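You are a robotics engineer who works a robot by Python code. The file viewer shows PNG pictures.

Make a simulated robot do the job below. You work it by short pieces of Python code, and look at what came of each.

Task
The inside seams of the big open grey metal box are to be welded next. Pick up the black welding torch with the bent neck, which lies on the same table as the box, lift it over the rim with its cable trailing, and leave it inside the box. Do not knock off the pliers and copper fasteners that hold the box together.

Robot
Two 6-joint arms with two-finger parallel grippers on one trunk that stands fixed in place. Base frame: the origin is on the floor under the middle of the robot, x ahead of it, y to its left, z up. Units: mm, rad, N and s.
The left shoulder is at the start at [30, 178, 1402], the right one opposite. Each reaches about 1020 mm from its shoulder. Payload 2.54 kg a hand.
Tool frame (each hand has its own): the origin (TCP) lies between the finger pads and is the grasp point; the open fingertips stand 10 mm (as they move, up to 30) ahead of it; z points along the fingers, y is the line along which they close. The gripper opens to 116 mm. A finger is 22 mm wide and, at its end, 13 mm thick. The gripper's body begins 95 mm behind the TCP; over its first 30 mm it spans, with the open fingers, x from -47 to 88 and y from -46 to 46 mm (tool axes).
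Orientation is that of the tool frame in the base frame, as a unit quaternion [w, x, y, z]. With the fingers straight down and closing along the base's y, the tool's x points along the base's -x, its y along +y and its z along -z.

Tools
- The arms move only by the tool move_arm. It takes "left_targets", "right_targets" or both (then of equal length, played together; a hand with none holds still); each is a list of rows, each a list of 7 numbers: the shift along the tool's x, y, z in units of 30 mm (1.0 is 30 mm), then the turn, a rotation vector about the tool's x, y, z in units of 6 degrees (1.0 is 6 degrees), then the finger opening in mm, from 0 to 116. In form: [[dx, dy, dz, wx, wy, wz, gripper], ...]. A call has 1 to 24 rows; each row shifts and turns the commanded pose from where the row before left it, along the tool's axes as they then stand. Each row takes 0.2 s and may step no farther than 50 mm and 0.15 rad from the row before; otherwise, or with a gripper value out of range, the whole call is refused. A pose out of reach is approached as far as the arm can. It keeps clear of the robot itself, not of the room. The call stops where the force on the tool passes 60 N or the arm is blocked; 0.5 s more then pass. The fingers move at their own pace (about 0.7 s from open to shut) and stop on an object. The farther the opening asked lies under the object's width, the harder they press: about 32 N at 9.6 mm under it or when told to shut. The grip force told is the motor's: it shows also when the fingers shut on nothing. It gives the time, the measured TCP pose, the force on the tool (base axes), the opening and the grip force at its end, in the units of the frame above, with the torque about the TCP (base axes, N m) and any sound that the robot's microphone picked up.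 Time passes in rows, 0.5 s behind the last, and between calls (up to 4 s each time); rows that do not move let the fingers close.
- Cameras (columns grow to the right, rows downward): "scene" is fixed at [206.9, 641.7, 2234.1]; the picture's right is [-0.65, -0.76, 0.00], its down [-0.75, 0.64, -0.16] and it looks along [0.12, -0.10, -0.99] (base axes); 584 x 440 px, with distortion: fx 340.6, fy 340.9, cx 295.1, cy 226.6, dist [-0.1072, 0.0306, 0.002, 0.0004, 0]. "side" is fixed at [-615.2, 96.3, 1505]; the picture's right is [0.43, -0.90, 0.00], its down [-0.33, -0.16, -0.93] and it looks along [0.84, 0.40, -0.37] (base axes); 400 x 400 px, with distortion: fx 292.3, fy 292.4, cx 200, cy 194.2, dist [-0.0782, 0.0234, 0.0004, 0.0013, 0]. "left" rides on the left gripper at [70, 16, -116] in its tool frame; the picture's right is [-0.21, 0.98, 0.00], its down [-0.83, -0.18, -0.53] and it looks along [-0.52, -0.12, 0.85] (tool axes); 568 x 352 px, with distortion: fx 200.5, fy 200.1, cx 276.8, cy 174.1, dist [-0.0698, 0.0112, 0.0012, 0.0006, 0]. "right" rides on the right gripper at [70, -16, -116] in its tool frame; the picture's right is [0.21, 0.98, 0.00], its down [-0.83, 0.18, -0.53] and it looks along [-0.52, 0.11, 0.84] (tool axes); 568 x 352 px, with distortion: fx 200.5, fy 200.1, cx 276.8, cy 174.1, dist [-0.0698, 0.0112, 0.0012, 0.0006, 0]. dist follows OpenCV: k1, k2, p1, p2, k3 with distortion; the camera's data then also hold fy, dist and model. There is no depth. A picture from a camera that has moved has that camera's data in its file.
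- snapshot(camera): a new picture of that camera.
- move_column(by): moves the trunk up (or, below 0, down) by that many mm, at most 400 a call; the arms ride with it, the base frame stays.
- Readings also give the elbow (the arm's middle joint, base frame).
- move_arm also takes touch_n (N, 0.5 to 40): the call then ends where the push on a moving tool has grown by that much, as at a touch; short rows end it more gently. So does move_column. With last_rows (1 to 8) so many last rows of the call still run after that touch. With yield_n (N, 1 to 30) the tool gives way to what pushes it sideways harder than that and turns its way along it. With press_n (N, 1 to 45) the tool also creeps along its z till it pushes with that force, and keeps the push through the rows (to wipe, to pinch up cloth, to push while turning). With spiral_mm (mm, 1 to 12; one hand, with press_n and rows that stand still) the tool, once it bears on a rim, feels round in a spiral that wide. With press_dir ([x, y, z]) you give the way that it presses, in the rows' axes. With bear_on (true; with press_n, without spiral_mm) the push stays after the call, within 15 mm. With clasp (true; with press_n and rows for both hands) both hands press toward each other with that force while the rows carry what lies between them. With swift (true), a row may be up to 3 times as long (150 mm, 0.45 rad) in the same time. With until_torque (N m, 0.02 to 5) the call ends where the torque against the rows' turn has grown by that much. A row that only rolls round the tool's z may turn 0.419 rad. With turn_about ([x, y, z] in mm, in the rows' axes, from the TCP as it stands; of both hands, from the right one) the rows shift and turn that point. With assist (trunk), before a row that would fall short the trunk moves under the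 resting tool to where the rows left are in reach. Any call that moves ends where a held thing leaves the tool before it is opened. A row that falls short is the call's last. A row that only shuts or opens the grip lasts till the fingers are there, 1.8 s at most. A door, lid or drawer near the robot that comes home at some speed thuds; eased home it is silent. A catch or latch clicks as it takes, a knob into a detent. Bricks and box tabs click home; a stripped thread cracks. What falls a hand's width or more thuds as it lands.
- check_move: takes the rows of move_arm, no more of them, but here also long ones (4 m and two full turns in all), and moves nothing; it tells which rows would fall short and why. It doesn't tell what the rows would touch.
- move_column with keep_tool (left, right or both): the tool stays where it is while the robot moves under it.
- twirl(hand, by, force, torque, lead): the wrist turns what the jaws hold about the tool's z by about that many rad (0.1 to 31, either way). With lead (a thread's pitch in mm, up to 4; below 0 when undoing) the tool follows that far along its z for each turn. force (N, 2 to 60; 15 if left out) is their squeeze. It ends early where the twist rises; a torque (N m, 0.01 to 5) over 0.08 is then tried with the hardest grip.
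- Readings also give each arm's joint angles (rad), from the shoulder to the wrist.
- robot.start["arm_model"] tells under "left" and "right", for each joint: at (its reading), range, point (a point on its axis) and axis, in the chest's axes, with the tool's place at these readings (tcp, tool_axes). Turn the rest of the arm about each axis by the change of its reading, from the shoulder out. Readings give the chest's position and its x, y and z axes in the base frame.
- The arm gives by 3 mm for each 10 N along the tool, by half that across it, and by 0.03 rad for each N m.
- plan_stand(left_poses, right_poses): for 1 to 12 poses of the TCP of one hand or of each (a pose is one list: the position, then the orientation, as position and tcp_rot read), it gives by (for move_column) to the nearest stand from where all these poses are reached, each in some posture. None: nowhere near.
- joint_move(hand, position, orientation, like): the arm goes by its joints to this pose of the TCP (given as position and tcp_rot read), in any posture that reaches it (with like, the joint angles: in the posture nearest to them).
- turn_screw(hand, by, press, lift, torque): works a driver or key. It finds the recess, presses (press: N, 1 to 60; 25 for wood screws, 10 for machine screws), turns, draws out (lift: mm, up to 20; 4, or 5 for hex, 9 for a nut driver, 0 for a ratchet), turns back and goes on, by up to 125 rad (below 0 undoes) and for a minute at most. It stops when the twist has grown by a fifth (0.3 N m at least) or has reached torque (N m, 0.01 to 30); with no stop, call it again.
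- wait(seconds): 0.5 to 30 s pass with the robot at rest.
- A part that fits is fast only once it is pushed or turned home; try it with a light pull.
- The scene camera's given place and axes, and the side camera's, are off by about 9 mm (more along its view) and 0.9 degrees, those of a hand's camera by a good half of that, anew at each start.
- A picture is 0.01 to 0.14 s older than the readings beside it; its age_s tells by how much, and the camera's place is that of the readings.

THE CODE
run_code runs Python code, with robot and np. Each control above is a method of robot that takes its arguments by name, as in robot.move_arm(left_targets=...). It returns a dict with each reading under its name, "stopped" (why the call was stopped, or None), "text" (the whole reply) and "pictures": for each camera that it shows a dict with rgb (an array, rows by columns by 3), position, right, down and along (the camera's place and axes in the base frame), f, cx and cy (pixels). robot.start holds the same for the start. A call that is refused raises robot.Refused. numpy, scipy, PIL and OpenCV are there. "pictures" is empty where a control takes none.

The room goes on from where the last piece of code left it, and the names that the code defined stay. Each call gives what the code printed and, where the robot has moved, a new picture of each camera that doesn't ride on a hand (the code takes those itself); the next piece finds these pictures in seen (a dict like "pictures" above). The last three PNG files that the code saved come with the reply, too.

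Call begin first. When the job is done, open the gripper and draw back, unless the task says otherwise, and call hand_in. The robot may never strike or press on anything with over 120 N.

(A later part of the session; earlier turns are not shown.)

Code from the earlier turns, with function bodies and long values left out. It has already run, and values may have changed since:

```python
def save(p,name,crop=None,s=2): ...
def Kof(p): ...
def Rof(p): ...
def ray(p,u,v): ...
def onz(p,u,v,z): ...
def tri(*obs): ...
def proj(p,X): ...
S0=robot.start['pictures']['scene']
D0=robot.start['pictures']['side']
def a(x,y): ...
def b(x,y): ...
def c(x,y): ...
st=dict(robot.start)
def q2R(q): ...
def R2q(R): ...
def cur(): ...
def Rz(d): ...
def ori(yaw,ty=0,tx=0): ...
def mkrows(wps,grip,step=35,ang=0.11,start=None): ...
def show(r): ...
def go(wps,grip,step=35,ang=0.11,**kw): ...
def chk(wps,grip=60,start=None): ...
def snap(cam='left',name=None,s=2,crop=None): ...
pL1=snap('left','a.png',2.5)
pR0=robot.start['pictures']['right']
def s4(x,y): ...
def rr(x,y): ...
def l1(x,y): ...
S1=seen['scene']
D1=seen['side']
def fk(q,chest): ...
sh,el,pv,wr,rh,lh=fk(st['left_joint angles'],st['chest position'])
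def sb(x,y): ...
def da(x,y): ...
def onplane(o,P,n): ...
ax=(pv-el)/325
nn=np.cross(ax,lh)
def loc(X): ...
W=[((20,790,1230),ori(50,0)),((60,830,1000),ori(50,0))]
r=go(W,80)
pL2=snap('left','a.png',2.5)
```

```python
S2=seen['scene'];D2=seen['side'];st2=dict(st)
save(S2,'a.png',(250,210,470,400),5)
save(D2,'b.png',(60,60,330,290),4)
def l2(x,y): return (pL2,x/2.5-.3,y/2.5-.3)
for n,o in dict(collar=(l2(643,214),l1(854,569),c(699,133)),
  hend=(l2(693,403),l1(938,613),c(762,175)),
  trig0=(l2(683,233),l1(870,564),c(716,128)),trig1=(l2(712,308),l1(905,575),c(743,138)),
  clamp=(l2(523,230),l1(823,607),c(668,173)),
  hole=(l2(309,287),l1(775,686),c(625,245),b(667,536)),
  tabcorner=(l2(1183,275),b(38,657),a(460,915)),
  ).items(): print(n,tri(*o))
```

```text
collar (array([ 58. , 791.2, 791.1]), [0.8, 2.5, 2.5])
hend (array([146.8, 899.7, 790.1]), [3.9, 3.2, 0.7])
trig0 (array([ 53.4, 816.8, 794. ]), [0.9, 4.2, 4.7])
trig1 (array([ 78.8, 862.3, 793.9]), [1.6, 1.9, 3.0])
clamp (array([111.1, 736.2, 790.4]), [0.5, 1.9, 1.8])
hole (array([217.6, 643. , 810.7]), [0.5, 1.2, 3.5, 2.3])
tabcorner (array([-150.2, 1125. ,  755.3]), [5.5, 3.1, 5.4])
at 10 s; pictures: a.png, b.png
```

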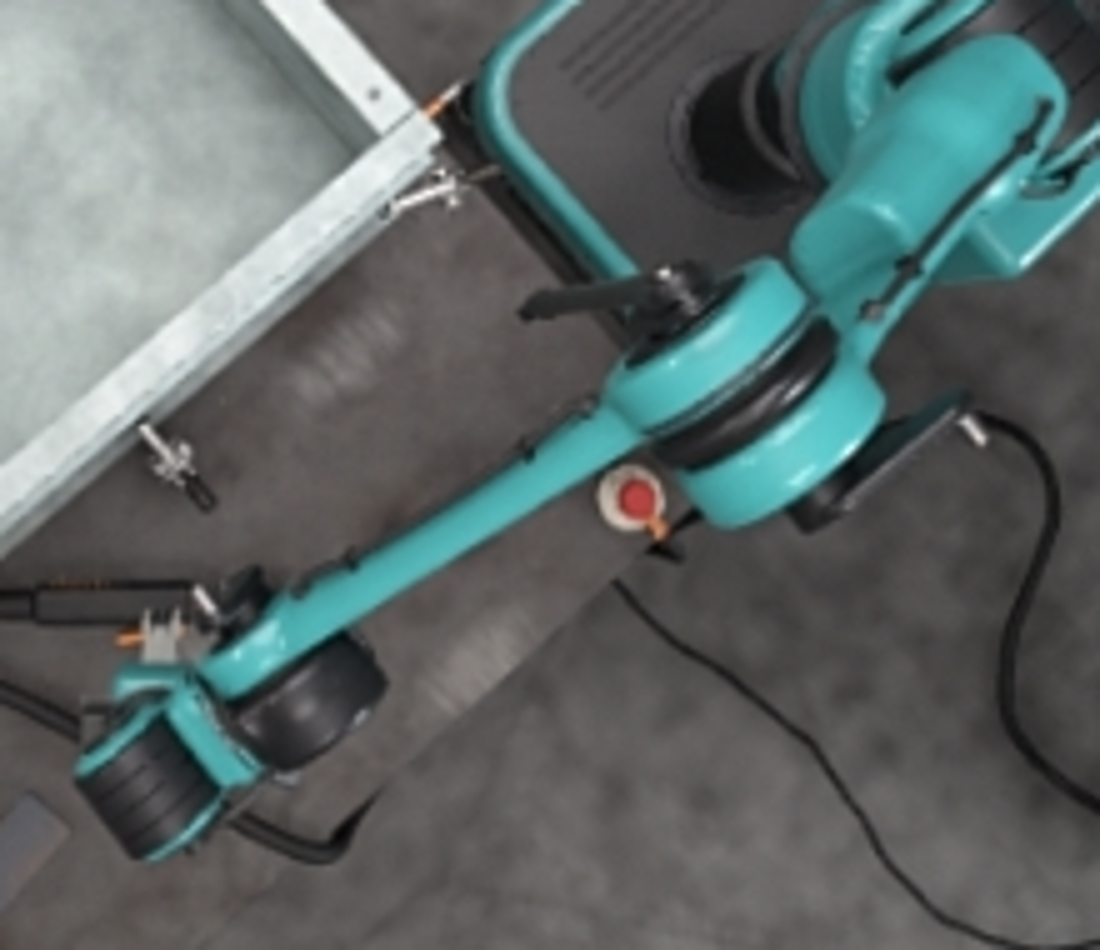

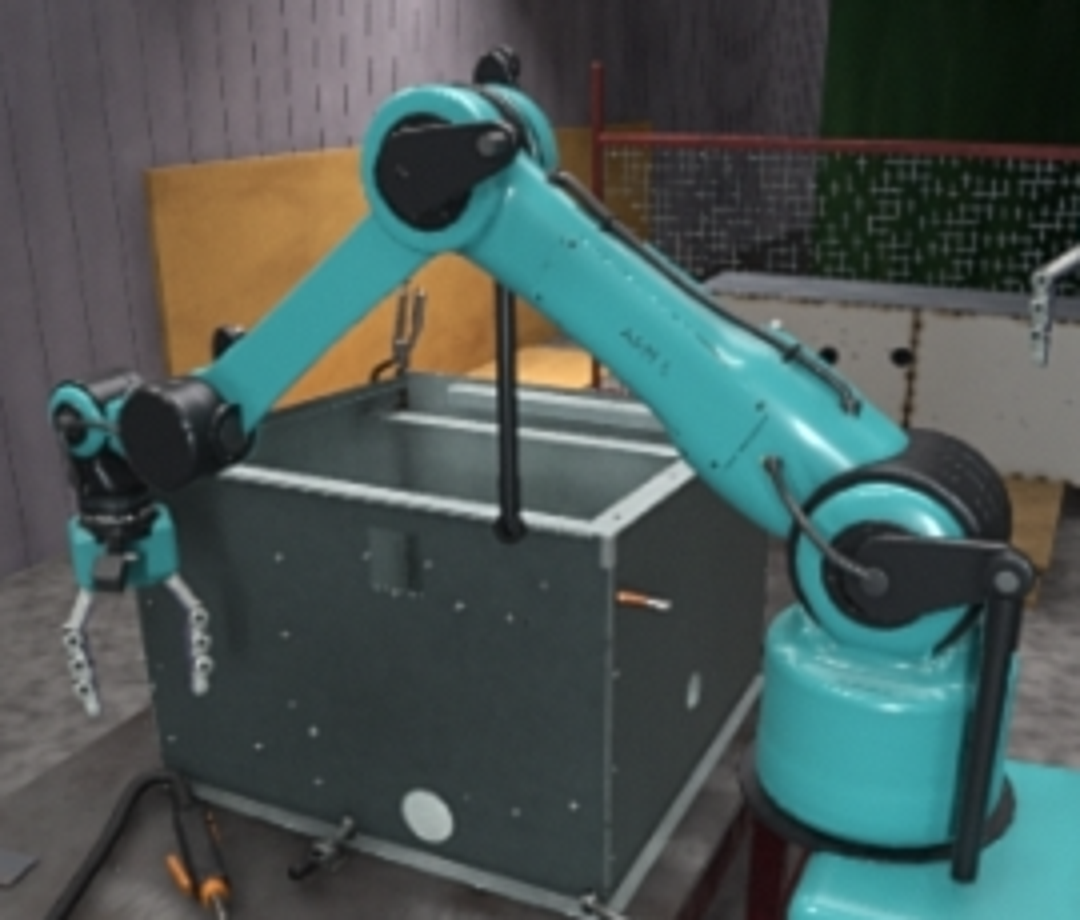

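```python
sh,el,pv,wr,rh,lh=fk(st['left_joint angles'],st['chest position'])
def s2(x,y): return (S2,250+x/5-.4,210+y/5-.4)
def d2(x,y): return (D2,60+x/4-.375,60+y/4-.375)
for n,o in dict(rodbot=(s2(532,305),d2(510,527)),rodtop=(s2(678,285),d2(497,68)),crankL=(s2(972,430),d2(490,141)),pvtop=(s2(205,600),d2(228,340))).items():
    X,e=tri(*o); ref=pv if n=='pvtop' else el
    print(n,X,e,np.round([(X-ref)@rh,(X-ref)@lh,X[2]-ref[2]]))
print(el,pv)
r=go([((95,845,900),ori(51,0))],70)
pL3=snap('left','a.png',2.5)
```

```text
rodbot [ 111.9  479.4 1187.8] [3.3, 3.3] [  11.  -70. -264.]
rodtop [ 106.   479.  1512.3] [4.8, 4.8] [ 10. -64.  60.]
crankL [ -33.8  410.3 1473.5] [3.4, 3.4] [-64.  73.  22.]
pvtop [ 116.   735.5 1306.1] [5.8, 5.8] [ 11. -64.  55.]
[  41.38413947  471.44243645 1451.83338427] [  52.06864568  726.92622176 1251.23708128]
stopped None; clock 11.0; left_position [91.3, 848.1, 899.5]; left_tcp_rot [-0.002, -0.429, 0.903, 0.003]; left_ft_force [0.3, 0.3, -0.1]; left_wrist_torque [-0.01, 0.02, 0.02]; left_width 70.2; left_gripper_force 0.1; left_joint angles [1.478, 1.222, 0.0, 2.33, -0.005, 1.566, -0.592]; left_elbow [58.5, 508.0, 1373.3]; chest position [1.4, 4.2, 1250.4]; 
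  > left joints allow a turn about the tool's z of: [2.269, -3.491]
at 11 s; pictures: scene, side, a.png
```

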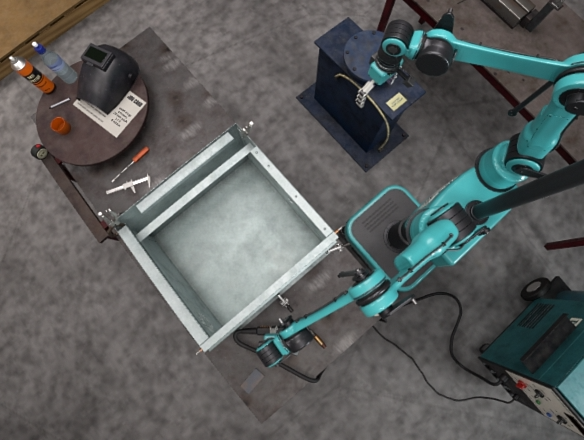

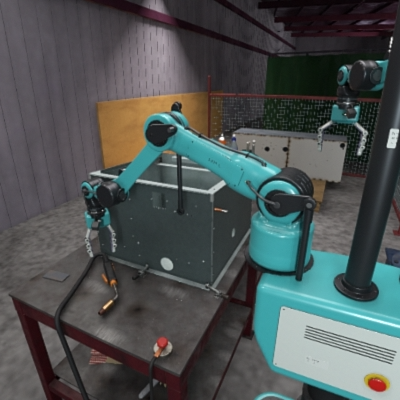

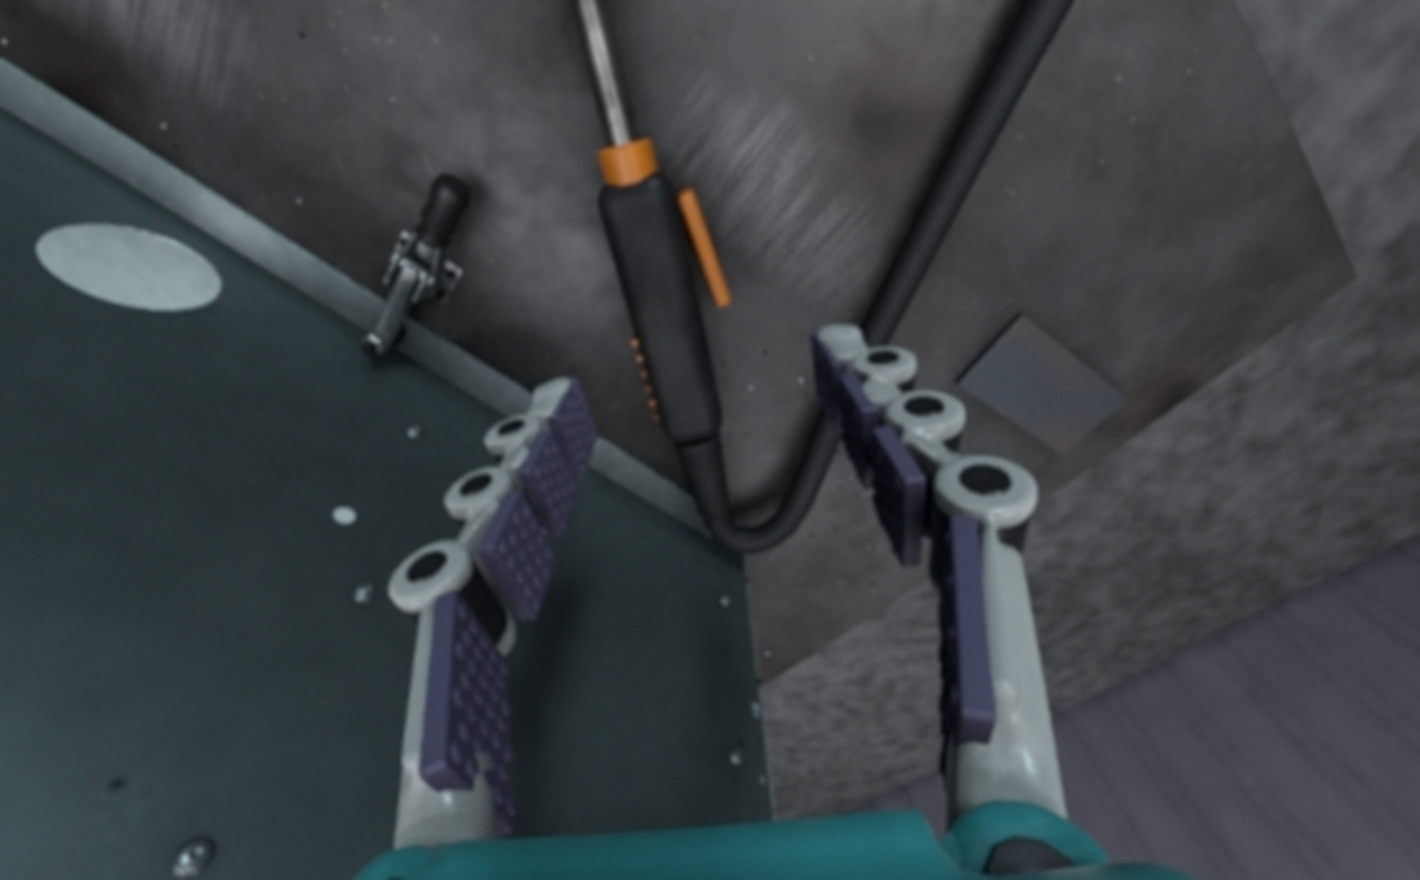

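```python
def l3(x,y): return (pL3,x/2.5-.3,y/2.5-.3)
for n,o in dict(collar=(l3(628,163),l2(643,214),l1(854,569),c(699,133)),
  hend=(l3(697,438),l2(693,403),l1(938,613),c(762,175)),
  trig0=(l3(686,191),l2(683,233),l1(870,564),c(716,128)),trig1=(l3(724,304),l2(712,308),l1(905,575),c(743,138)),
  trig1b=(l3(724,304),l2(712,308)),collarb=(l3(628,163),l2(643,214)),
  hole=(l3(129,267),l2(309,287),l1(775,686),c(625,245)),
  tabcorner=(l3(1357,275),l2(1183,275),b(38,657),a(460,915)),
  plate=(l3(1022,314),l2(930,312),c(822,62)),
  plate2=(l3(1124,398),l2(1017,372),c(882,70)),
  spot=(l3(801,380),l2(784,324)),
  ).items(): print(n,tri(*o))
for z in (775,780,785):
    print(z)
    for A,B in [((600,205),(676,190)),((636,320),(703,310)),((668,425),(721,418))]:
        P,Q=onz(*l3(*A),z),onz(*l3(*B),z); print(((P+Q)/2).round(1),np.linalg.norm(P-Q).round(1))
save(pL3,'a.png',(200,40,360,240),6)
```

```text
collar (array([ 59.7, 792. , 787.1]), [2.2, 1.2, 2.7, 2.9])
hend (array([147.3, 899.5, 788.8]), [2.1, 3.2, 3.9, 1.3])
trig0 (array([ 54.2, 817.3, 792. ]), [1.1, 1.5, 4.3, 4.6])
trig1 (array([ 79.8, 862. , 792.8]), [2.7, 1.1, 2.0, 3.5])
trig1b (array([ 94.3, 875.8, 729.2]), [0.2, 0.2])
collarb (array([ 65.2, 791.2, 754.5]), [0.3, 0.3])
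hole (array([216.6, 644.3, 812. ]), [1.7, 1.0, 2.4, 2.0])
tabcorner (array([-149.6, 1125.6,  756.5]), [3.7, 4.5, 4.6, 5.8])
plate (array([ -10. , 1008.7,  748.5]), [3.2, 3.2, 6.4])
plate2 (array([  -5. , 1056.4,  809.7]), [14.5, 15.5, 27.5])
spot (array([ 45.3, 850.7, 931.1]), [11.6, 11.6])
775
[ 71.9 803.4 775. ] 34.4
[106.2 847.  775. ] 33.5
[146.3 894.9 775. ] 29.8
780
[ 71.2 803.4 780. ] 33.7
[104.8 846.1 780. ] 32.8
[144.1 893.1 780. ] 29.2
785
[ 70.5 803.4 785. ] 32.9
[103.4 845.3 785. ] 32.1
[141.8 891.2 785. ] 28.5
at 11 s; pictures: a.png
```

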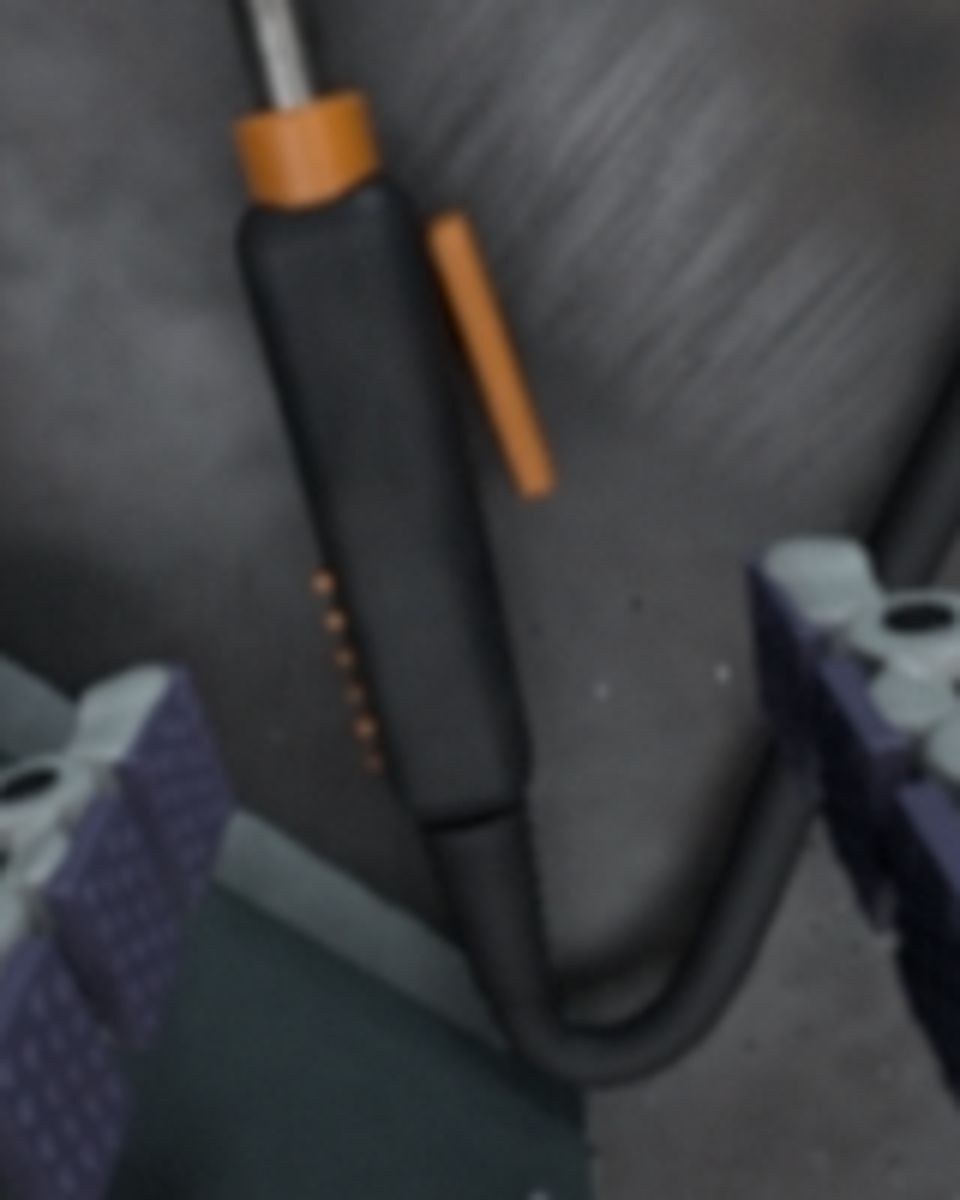

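```python
r=robot.move_column(by=-70,keep_tool='left'); st.update(r); show(r)
G=np.array([122.5,865.5,0])
W=[(G+[0,0,840],ori(50.7))]
chk(W+[(G+[0,0,770],ori(50.7))])
r=go(W,62,step=20)
pL4=snap('left','a.png',2.5)
```

```text
stopped None; clock 12.8; left_position [91.3, 847.9, 899.7]; left_tcp_rot [-0.001, -0.429, 0.903, 0.002]; left_ft_force [-0.4, 0.5, 0.8]; left_wrist_torque [0.01, -0.02, 0.03]; left_width 70.2; left_gripper_force 0.1; left_joint angles [1.48, 1.077, 0.0, 2.234, -0.003, 1.564, -0.592]; left_elbow [57.8, 488.5, 1350.4]; chest position [2.1, 3.7, 1180.7]; 
every row is in reach
stopped None; clock 14.1; left_position [122.8, 866.0, 839.9]; left_tcp_rot [-0.002, -0.43, 0.903, -0.001]; left_ft_force [0.3, 0.0, -0.2]; left_wrist_torque [-0.02, 0.02, 0.02]; left_width 61.7; left_gripper_force 0.1; left_joint angles [1.438, 1.258, 0.0, 2.241, 0.0, 1.574, -0.552]; left_elbow [75.3, 510.2, 1291.5]; chest position [2.1, 3.8, 1180.7]; 
  > left joints allow a turn about the tool's z of: [2.443, -3.491]
at 14 s; pictures: scene, side, a.png
```

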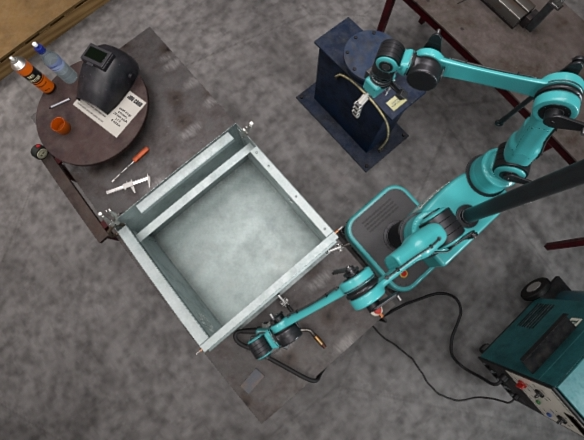

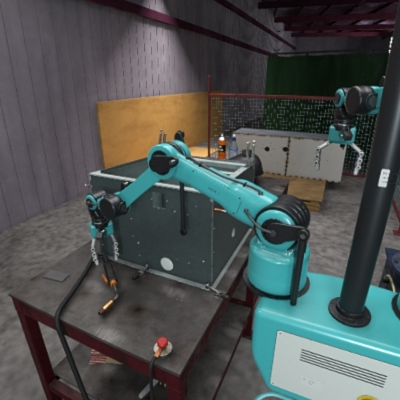

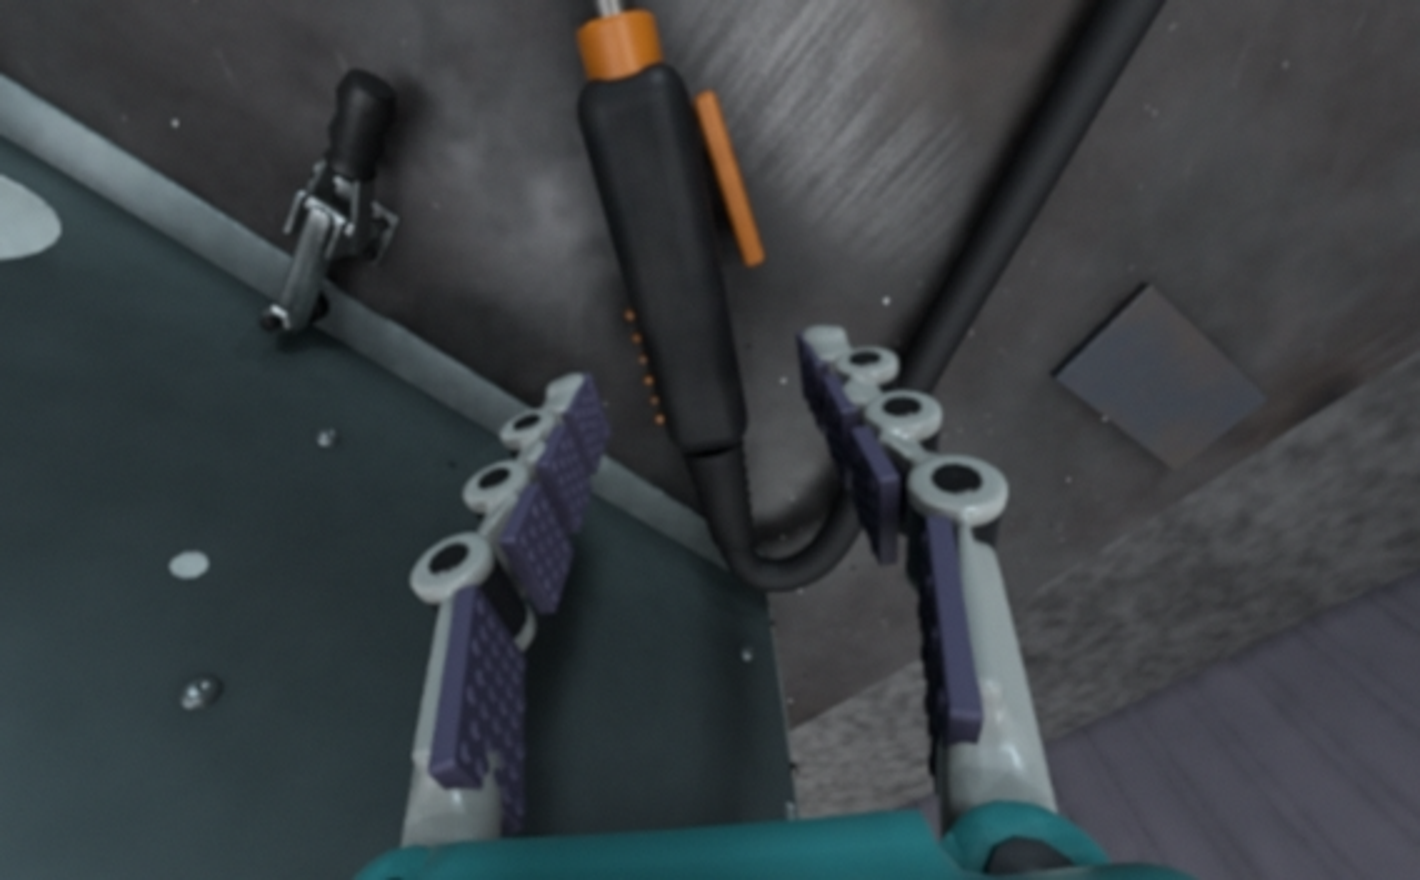

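```python
def l4(x,y): return (pL4,x/2.5-.3,y/2.5-.3)
for n,o in dict(collar=(l4(620,45),l3(628,163),l2(643,214)),
  trig0=(l4(705,93),l3(686,191),l2(683,233)),trig1=(l4(755,263),l3(724,304),l2(712,308)),
  spot=(l4(886,300),l2(784,324)),spot2=(l4(175,123),l3(163,126)),
  plate=(l4(1150,284),l3(1022,314),l2(930,312)),
  rivet=(l4(200,693),l3(362,594)),hole=(l4(189,564),l3(344,515),l2(493,400)),
  ).items(): print(n,tri(*o))
for z in (770,780):
    print(z)
    for A,B in [((580,110),(690,92)),((630,290),(724,280)),((667,430),(746,420))]:
        P,Q=onz(*l4(*A),z),onz(*l4(*B),z); print(((P+Q)/2).round(1),np.linalg.norm(P-Q).round(1))
    print('trig',onz(*l4(755,263),z+8))
```

```text
collar (array([ 62.3, 791.3, 775.7]), [0.6, 1.2, 0.9])
trig0 (array([ 56.3, 818.4, 773. ]), [0.6, 0.6, 0.7])
trig1 (array([ 86.8, 867.3, 763.2]), [0.7, 0.8, 0.8])
spot (array([ 64.9, 921.2, 752.4]), [0.3, 0.3])
spot2 (array([ 711.4,  -95.9, -201.8]), [25.3, 25.3])
plate (array([ -10.9, 1000.5,  755.5]), [0.7, 0.6, 0.5])
rivet (array([225. , 799.1, 894.4]), [0.6, 0.6])
hole (array([162.8, 785.8, 904.4]), [8.3, 9.3, 10.4])
770
[ 71.6 801.7 770. ] 35.1
[109.7 847.8 770. ] 34.8
[149.4 894.3 770. ] 34.1
trig [ 85.02971332 863.11342422 778.        ]
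780
[ 71.3 802.8 780. ] 33.2
[107.4 846.4 780. ] 32.9
[144.9 890.4 780. ] 32.3
trig [ 83.99569668 860.77573709 788.        ]
at 14 s; pictures: none, as the robot has not moved
```

```python
G=np.array([125.0,866.0,0])
r=go([(G+[0,0,805],ori(50.2))],60,step=12)
r=go([(G+[0,0,766],ori(50.2))],60,step=3,touch_n=4)
pL5=snap('left','a.png',2.5)
```

```text
stopped None; clock 15.4; left_position [125.4, 866.9, 805.0]; left_tcp_rot [-0.001, -0.426, 0.905, -0.002]; left_ft_force [-0.4, 1.0, 0.6]; left_wrist_torque [0.03, -0.04, 0.0]; left_width 59.8; left_gripper_force 0.0; left_joint angles [1.436, 1.335, 0.0, 2.274, 0.002, 1.569, -0.557]; left_elbow [74.1, 518.6, 1265.3]; chest position [2.2, 3.7, 1180.7]; 
  > left joints allow a turn about the tool's z of: [2.443, -3.491]
stopped stopped in row 12 (left hand): the force on the tool changed by as much as was asked; the commanded pose now lies on the row's line, as far along as the tool got; clock 18.4; left_position [124.1, 866.4, 778.0]; left_tcp_rot [0.002, -0.426, 0.905, 0.0]; left_ft_force [-0.2, 0.6, 0.2]; left_wrist_torque [-0.02, 0.07, 0.04]; left_width 59.8; left_gripper_force 0.7; left_joint angles [1.438, 1.391, 0.0, 2.304, 0.003, 1.564, -0.559]; left_elbow [75.3, 525.7, 1243.9]; chest position [2.2, 3.6, 1180.7]; 
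  > left joints allow a turn about the tool's z of: [2.443, -3.491]
  > stopped in row 12 (left hand): the force on the tool changed by as much as was asked; the commanded pose now lies on the row's line, as far along as the tool got
at 18 s; pictures: scene, side, a.png
```

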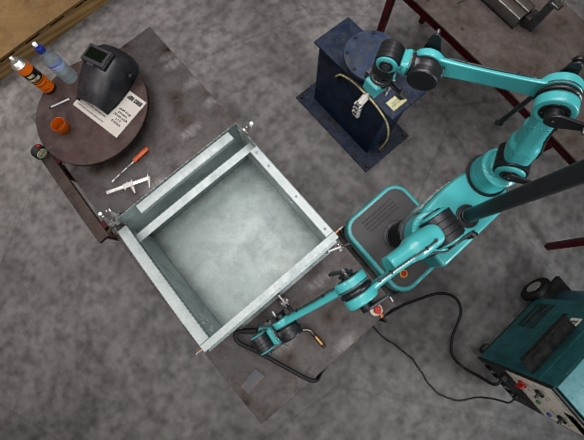

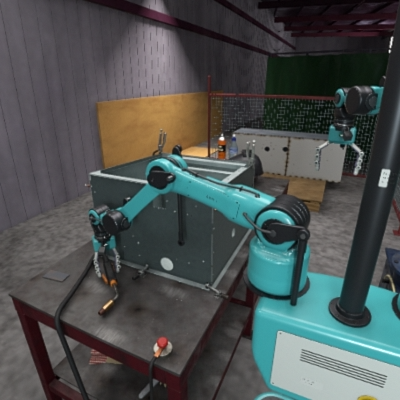

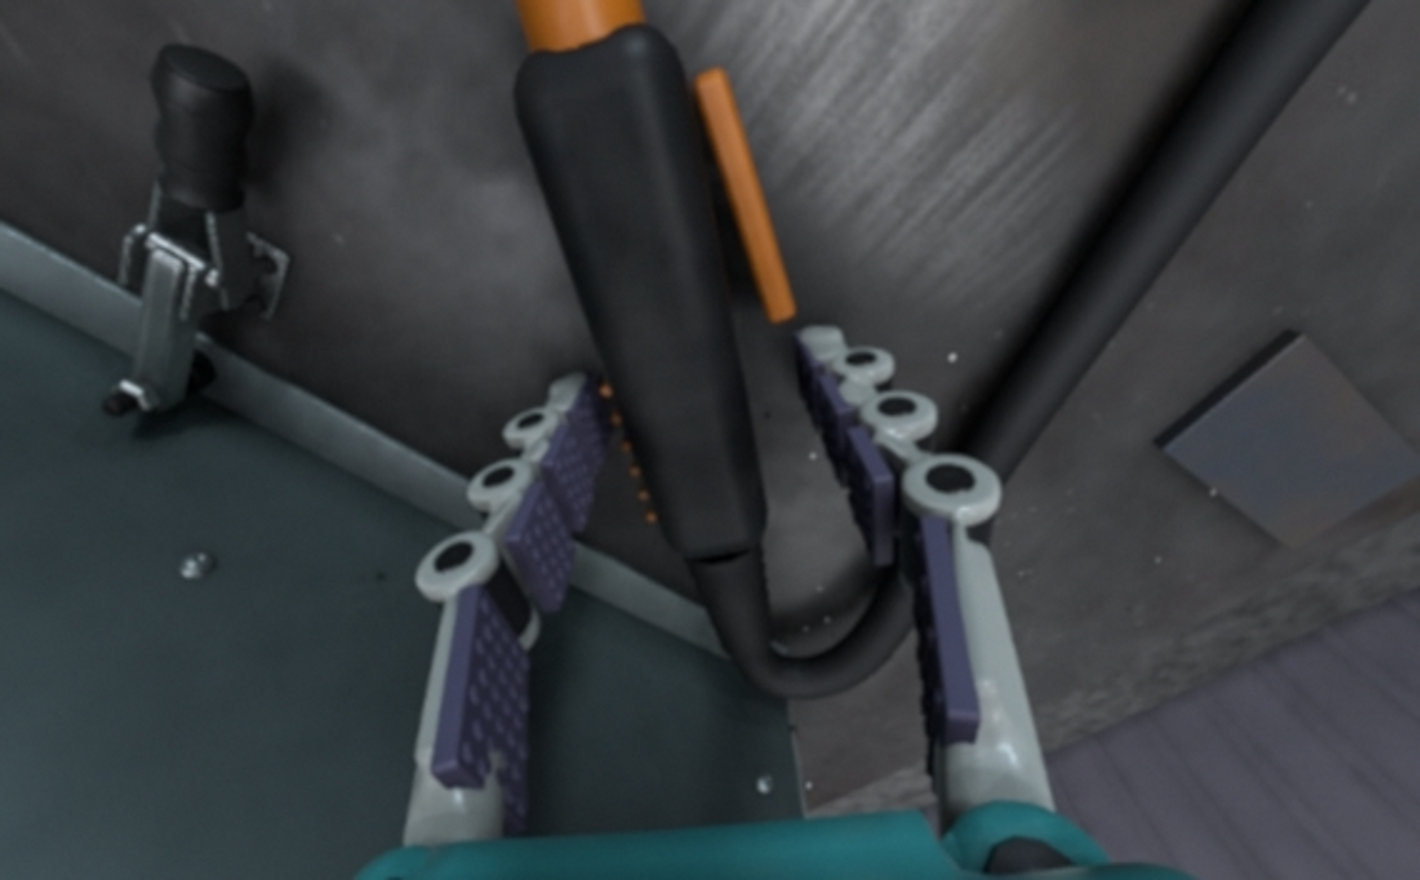

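```python
def l5(x,y): return (pL5,x/2.5-.3,y/2.5-.3)
p,R=cur()
for A,B in [((516,100),(688,75)),((598,365),(738,345)),((662,530),(766,520))]:
    P,Q=onz(*l5(*A),768),onz(*l5(*B),768); print(R.inv().apply((P+Q)/2-p).round(1),np.linalg.norm(P-Q).round(1))
X,e=tri(l5(783,320),l4(755,263),l3(724,304));print('trig',X,e,R.inv().apply(X-p).round(1))
for uv in [(588,375),(797,335)]: print('tip',R.inv().apply(onz(*l5(*uv),752)-p).round(1))
```

```text
[81.9 -1.7  9.7] 37.0
[19.2 -2.8  9.9] 38.3
[-43.6  -2.5  10.2] 35.0
trig [ 84.9 863.  780.4] [0.8, 0.4, 0.7] [27.6 28.  -2.5]
tip [ 11.6 -30.8  26. ]
tip [10.7 34.2 25.9]
at 18 s; pictures: none, as the robot has not moved
```

```python
p,R=cur()
P=p+R.apply([0,-3.5,0])+[0,0,4]
r=go([(P,ori(50.2))],60,step=3)
r=robot.move_arm(left_targets=[[0,0,0,0,0,0,46],[0,0,0,0,0,0,0],[0,0,0,0,0,0,0],[0,0,0,0,0,0,0]]); st.update(r); show(r)
pL6=snap('left','a.png',2.5)
```

```text
stopped None; clock 19.2; left_position [127.0, 862.9, 782.5]; left_tcp_rot [0.001, -0.422, 0.907, 0.0]; left_ft_force [-0.4, 0.1, 0.4]; left_wrist_torque [-0.04, 0.02, 0.0]; left_width 59.8; left_gripper_force 0.0; left_joint angles [1.433, 1.377, 0.0, 2.307, 0.002, 1.566, -0.562]; left_elbow [77.7, 523.2, 1247.3]; chest position [2.2, 3.6, 1180.7]; 
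  > left joints allow a turn about the tool's z of: [2.443, -3.491]
stopped None; clock 20.5; left_position [127.1, 863.1, 782.6]; left_tcp_rot [0.0, -0.423, 0.906, 0.001]; left_ft_force [-0.8, -0.7, -0.4]; left_wrist_torque [-0.04, 0.05, 0.02]; left_width 35.7; left_gripper_force 31.7; left_joint angles [1.431, 1.377, 0.0, 2.306, 0.0, 1.567, -0.56]; left_elbow [77.7, 523.2, 1247.3]; chest position [2.1, 3.7, 1180.7]; 
  > left joints allow a turn about the tool's z of: [2.443, -3.491]
at 21 s; pictures: scene, side, a.png
```

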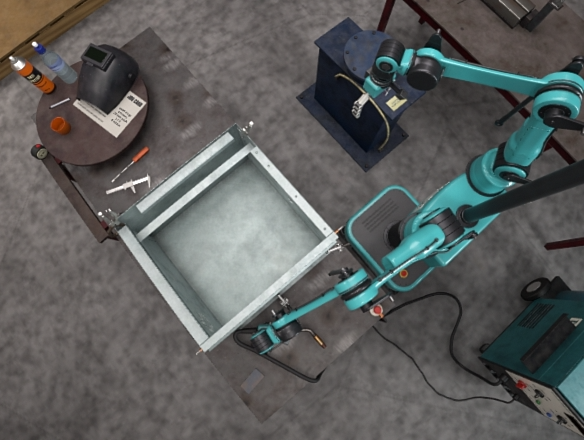

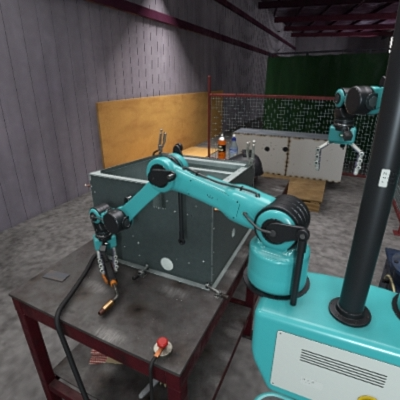

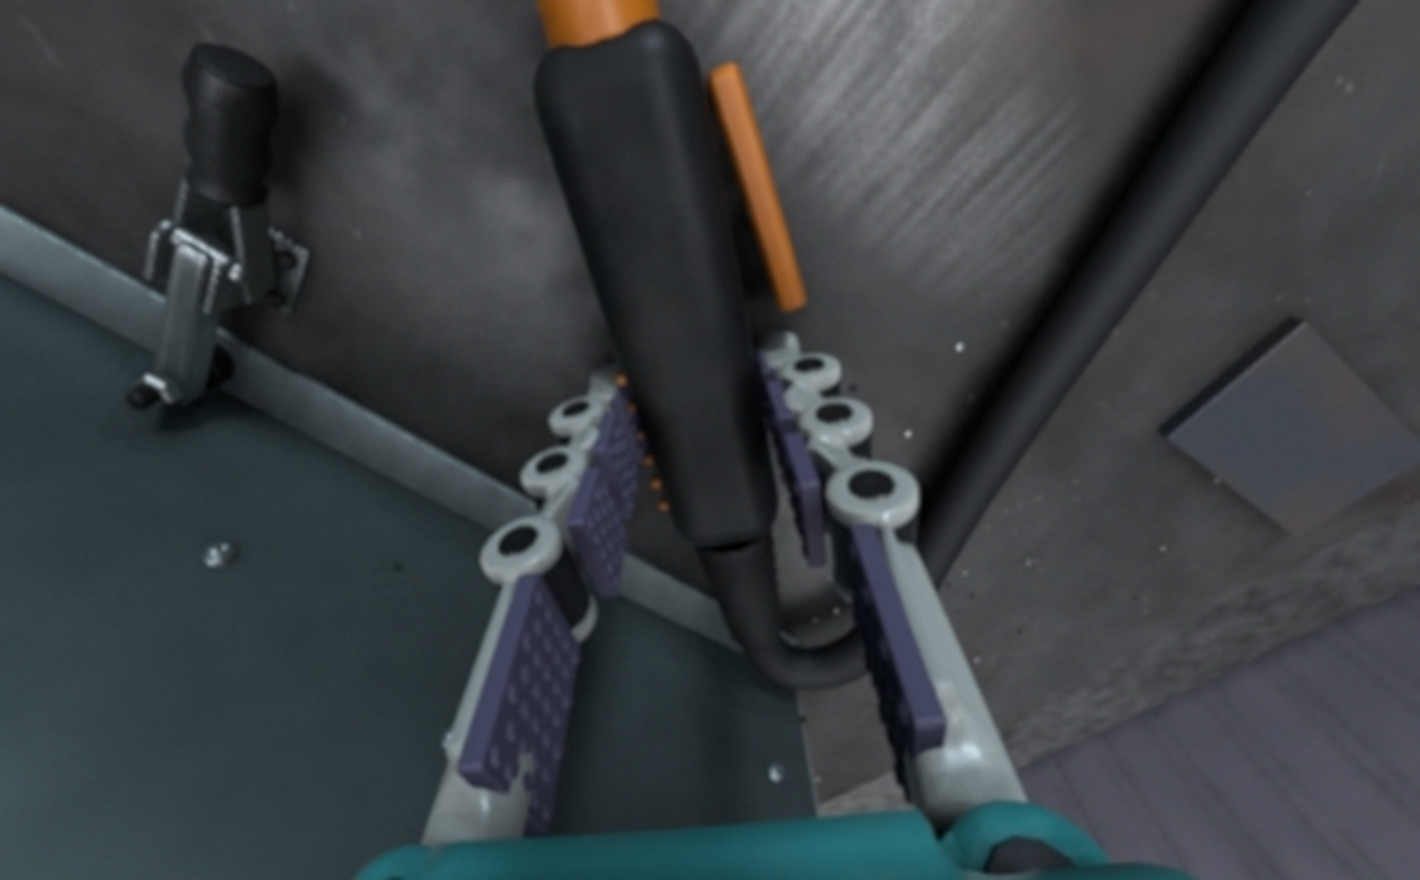

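```python
r=go([((122,860,810),ori(50.2)),((105,850,860),ori(50.2))],0,step=10)
r=robot.wait(seconds=1); st.update(r); show(r)
pL7=snap('left','a.png',2)
save(snap('side'),'b.png',(0,150,260,400),4)
```

```text
stopped None; clock 22.8; left_position [103.6, 849.7, 858.3]; left_tcp_rot [0.001, -0.425, 0.905, 0.0]; left_ft_force [-2.5, -1.5, -7.5]; left_wrist_torque [0.02, -0.12, 0.2]; left_width 35.7; left_gripper_force 31.7; left_joint angles [1.464, 1.166, 0.0, 2.286, 0.003, 1.567, -0.586]; left_elbow [65.1, 499.5, 1320.1]; chest position [1.2, 4.2, 1181.1]; 
  > left joints allow a turn about the tool's z of: [2.269, -3.491]
stopped None; clock 23.8; left_position [103.6, 849.8, 858.3]; left_tcp_rot [0.0, -0.425, 0.905, -0.001]; left_ft_force [-1.1, -0.4, -5.8]; left_wrist_torque [0.04, -0.09, 0.19]; left_width 35.7; left_gripper_force 31.7; left_joint angles [1.464, 1.166, 0.0, 2.286, 0.003, 1.567, -0.586]; left_elbow [66.9, 499.4, 1322.1]; chest position [1.3, 4.4, 1181.1];
at 24 s; pictures: scene, side, a.png, b.png
```

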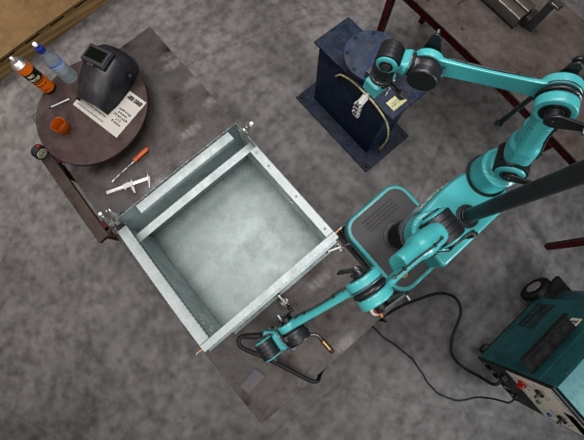

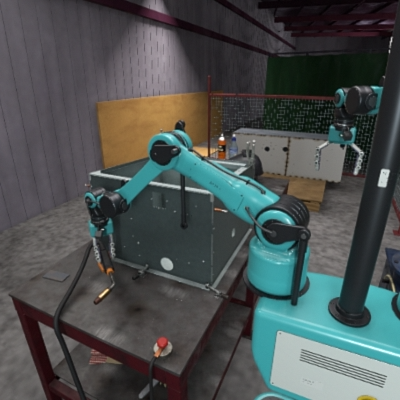

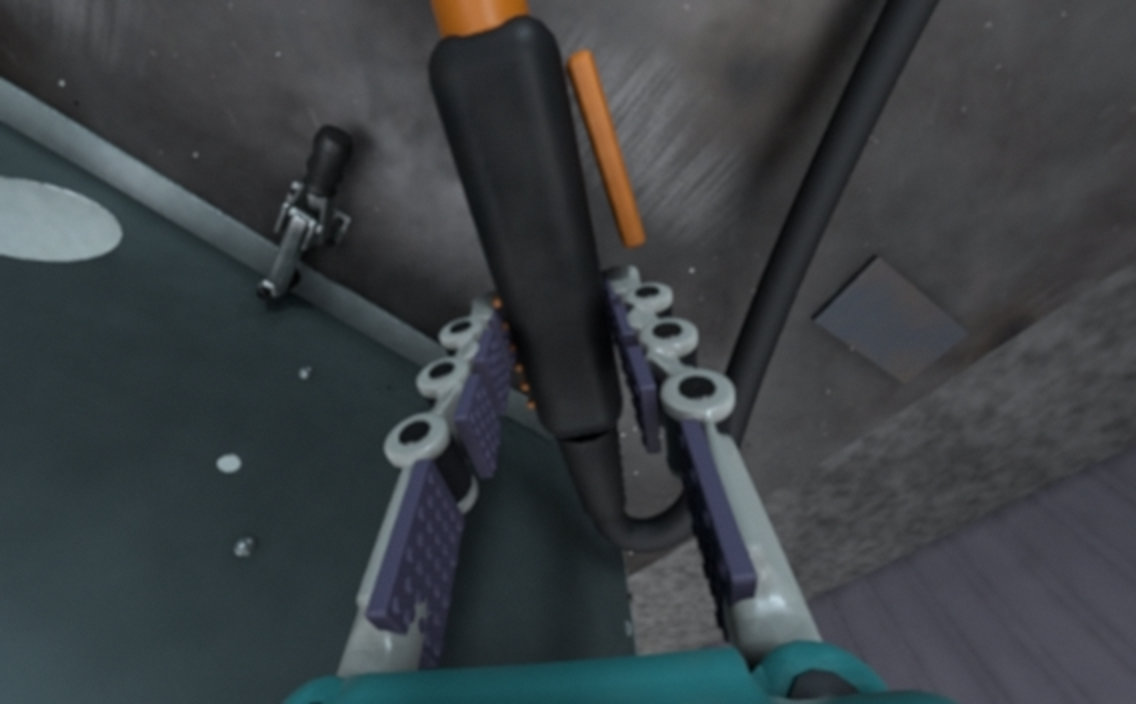

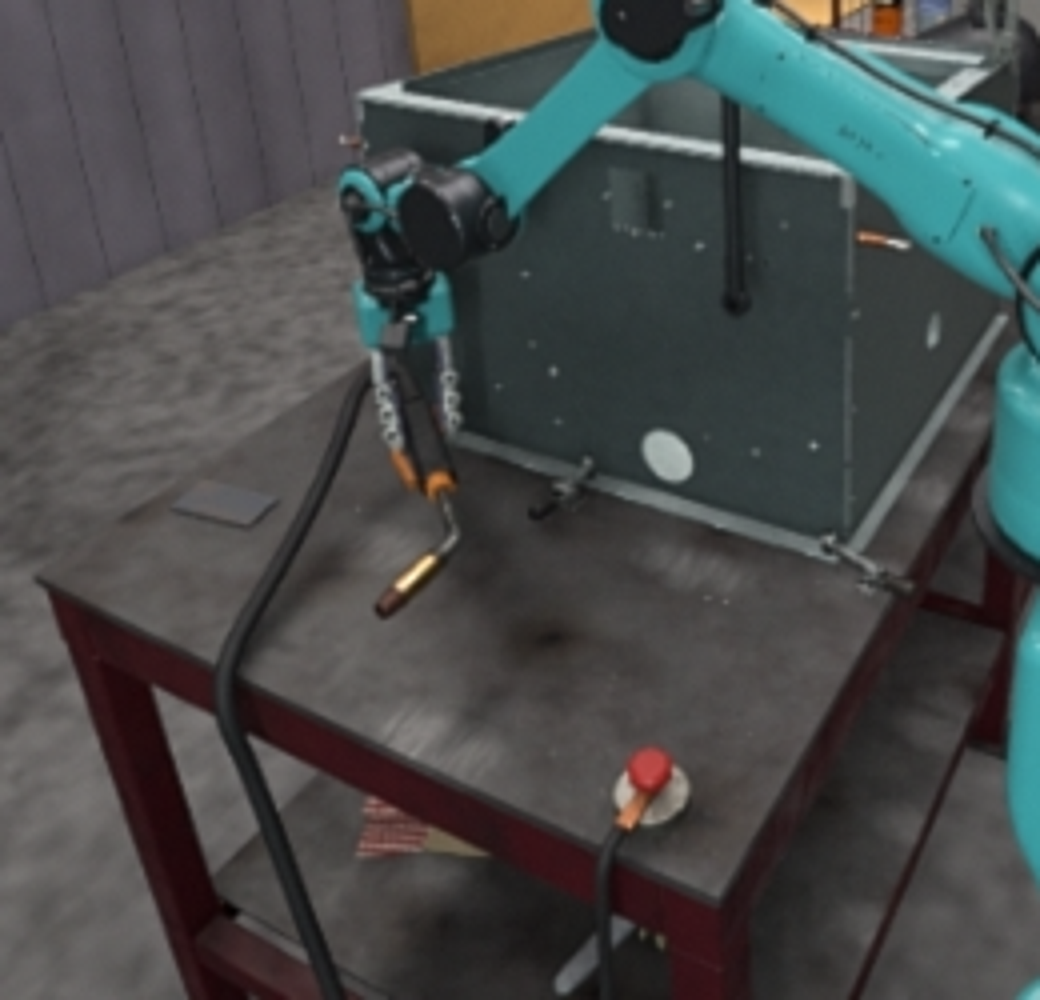

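```python
r=go([((70,835,980),ori(50.2)),((50,830,1080),ori(85))],0,step=15,ang=0.07)
pL8=snap('left','a.png',2)
```

```text
stopped None; clock 27.9; left_position [50.9, 827.9, 1080.1]; left_tcp_rot [-0.004, -0.677, 0.736, -0.006]; left_ft_force [-1.8, -1.4, -10.5]; left_wrist_torque [-0.42, -0.15, 0.3]; left_width 35.7; left_gripper_force 31.6; left_joint angles [1.543, 0.754, 0.0, 1.916, 0.003, 1.58, -0.056]; left_elbow [37.5, 419.2, 1439.1]; chest position [1.0, 4.4, 1181.0]; 
  > left joints allow a turn about the tool's z of: [2.793, -2.967]
at 28 s; pictures: scene, side, a.png
```

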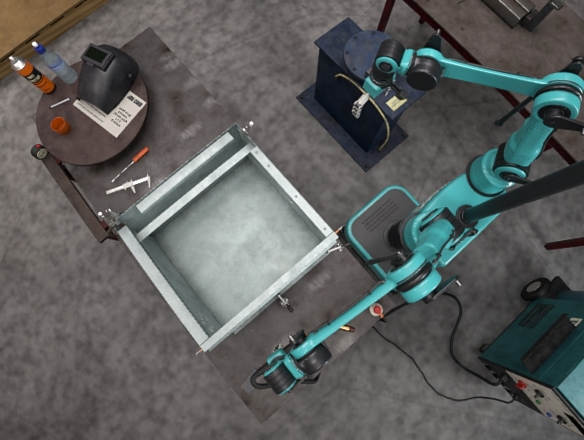

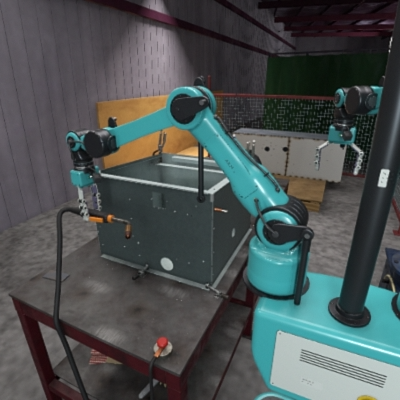

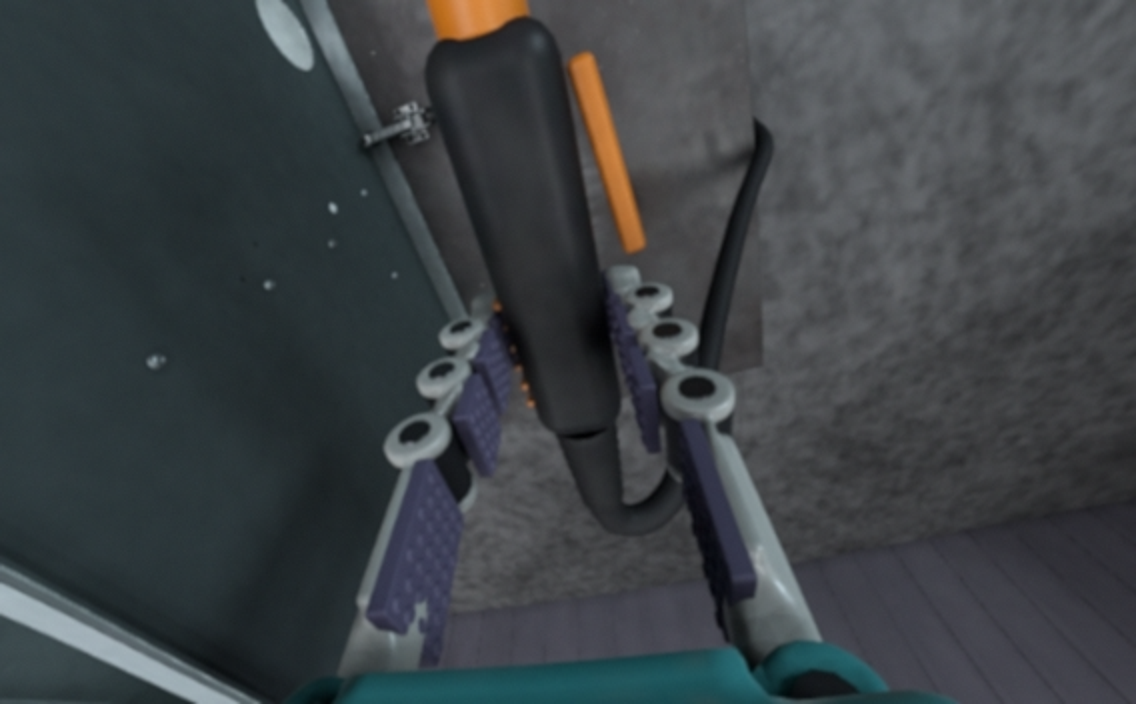

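```python
r=robot.move_column(by=70); st.update(r); show(r)
r=go([((60,820,1225),ori(105))],0,step=12,ang=0.06)
pL9=snap('left','a.png',2)
D9=snap('side','b.png',4,(0,100,260,400))
```

```text
stopped None; clock 29.6; left_position [52.0, 829.2, 1149.7]; left_tcp_rot [-0.005, -0.676, 0.737, -0.005]; left_ft_force [-2.5, -1.1, -10.6]; left_wrist_torque [-0.43, -0.03, 0.29]; left_width 35.7; left_gripper_force 32.3; left_joint angles [1.541, 0.754, 0.0, 1.911, 0.0, 1.581, -0.056]; left_elbow [39.1, 420.6, 1510.9]; chest position [0.4, 3.9, 1249.3]; 
stopped None; clock 31.6; left_position [60.5, 817.8, 1225.0]; left_tcp_rot [-0.003, 0.793, -0.61, 0.001]; left_ft_force [-2.1, -1.5, -11.1]; left_wrist_torque [-0.46, -0.1, 0.23]; left_width 35.5; left_gripper_force 31.8; left_joint angles [1.529, 0.648, 0.0, 1.749, 0.005, 1.564, 0.304]; left_elbow [38.0, 389.7, 1532.0]; chest position [0.5, 3.7, 1249.2]; 
  > left joints allow a turn about the tool's z of: [3.316, -2.618]
at 32 s; pictures: scene, side, a.png, b.png
```

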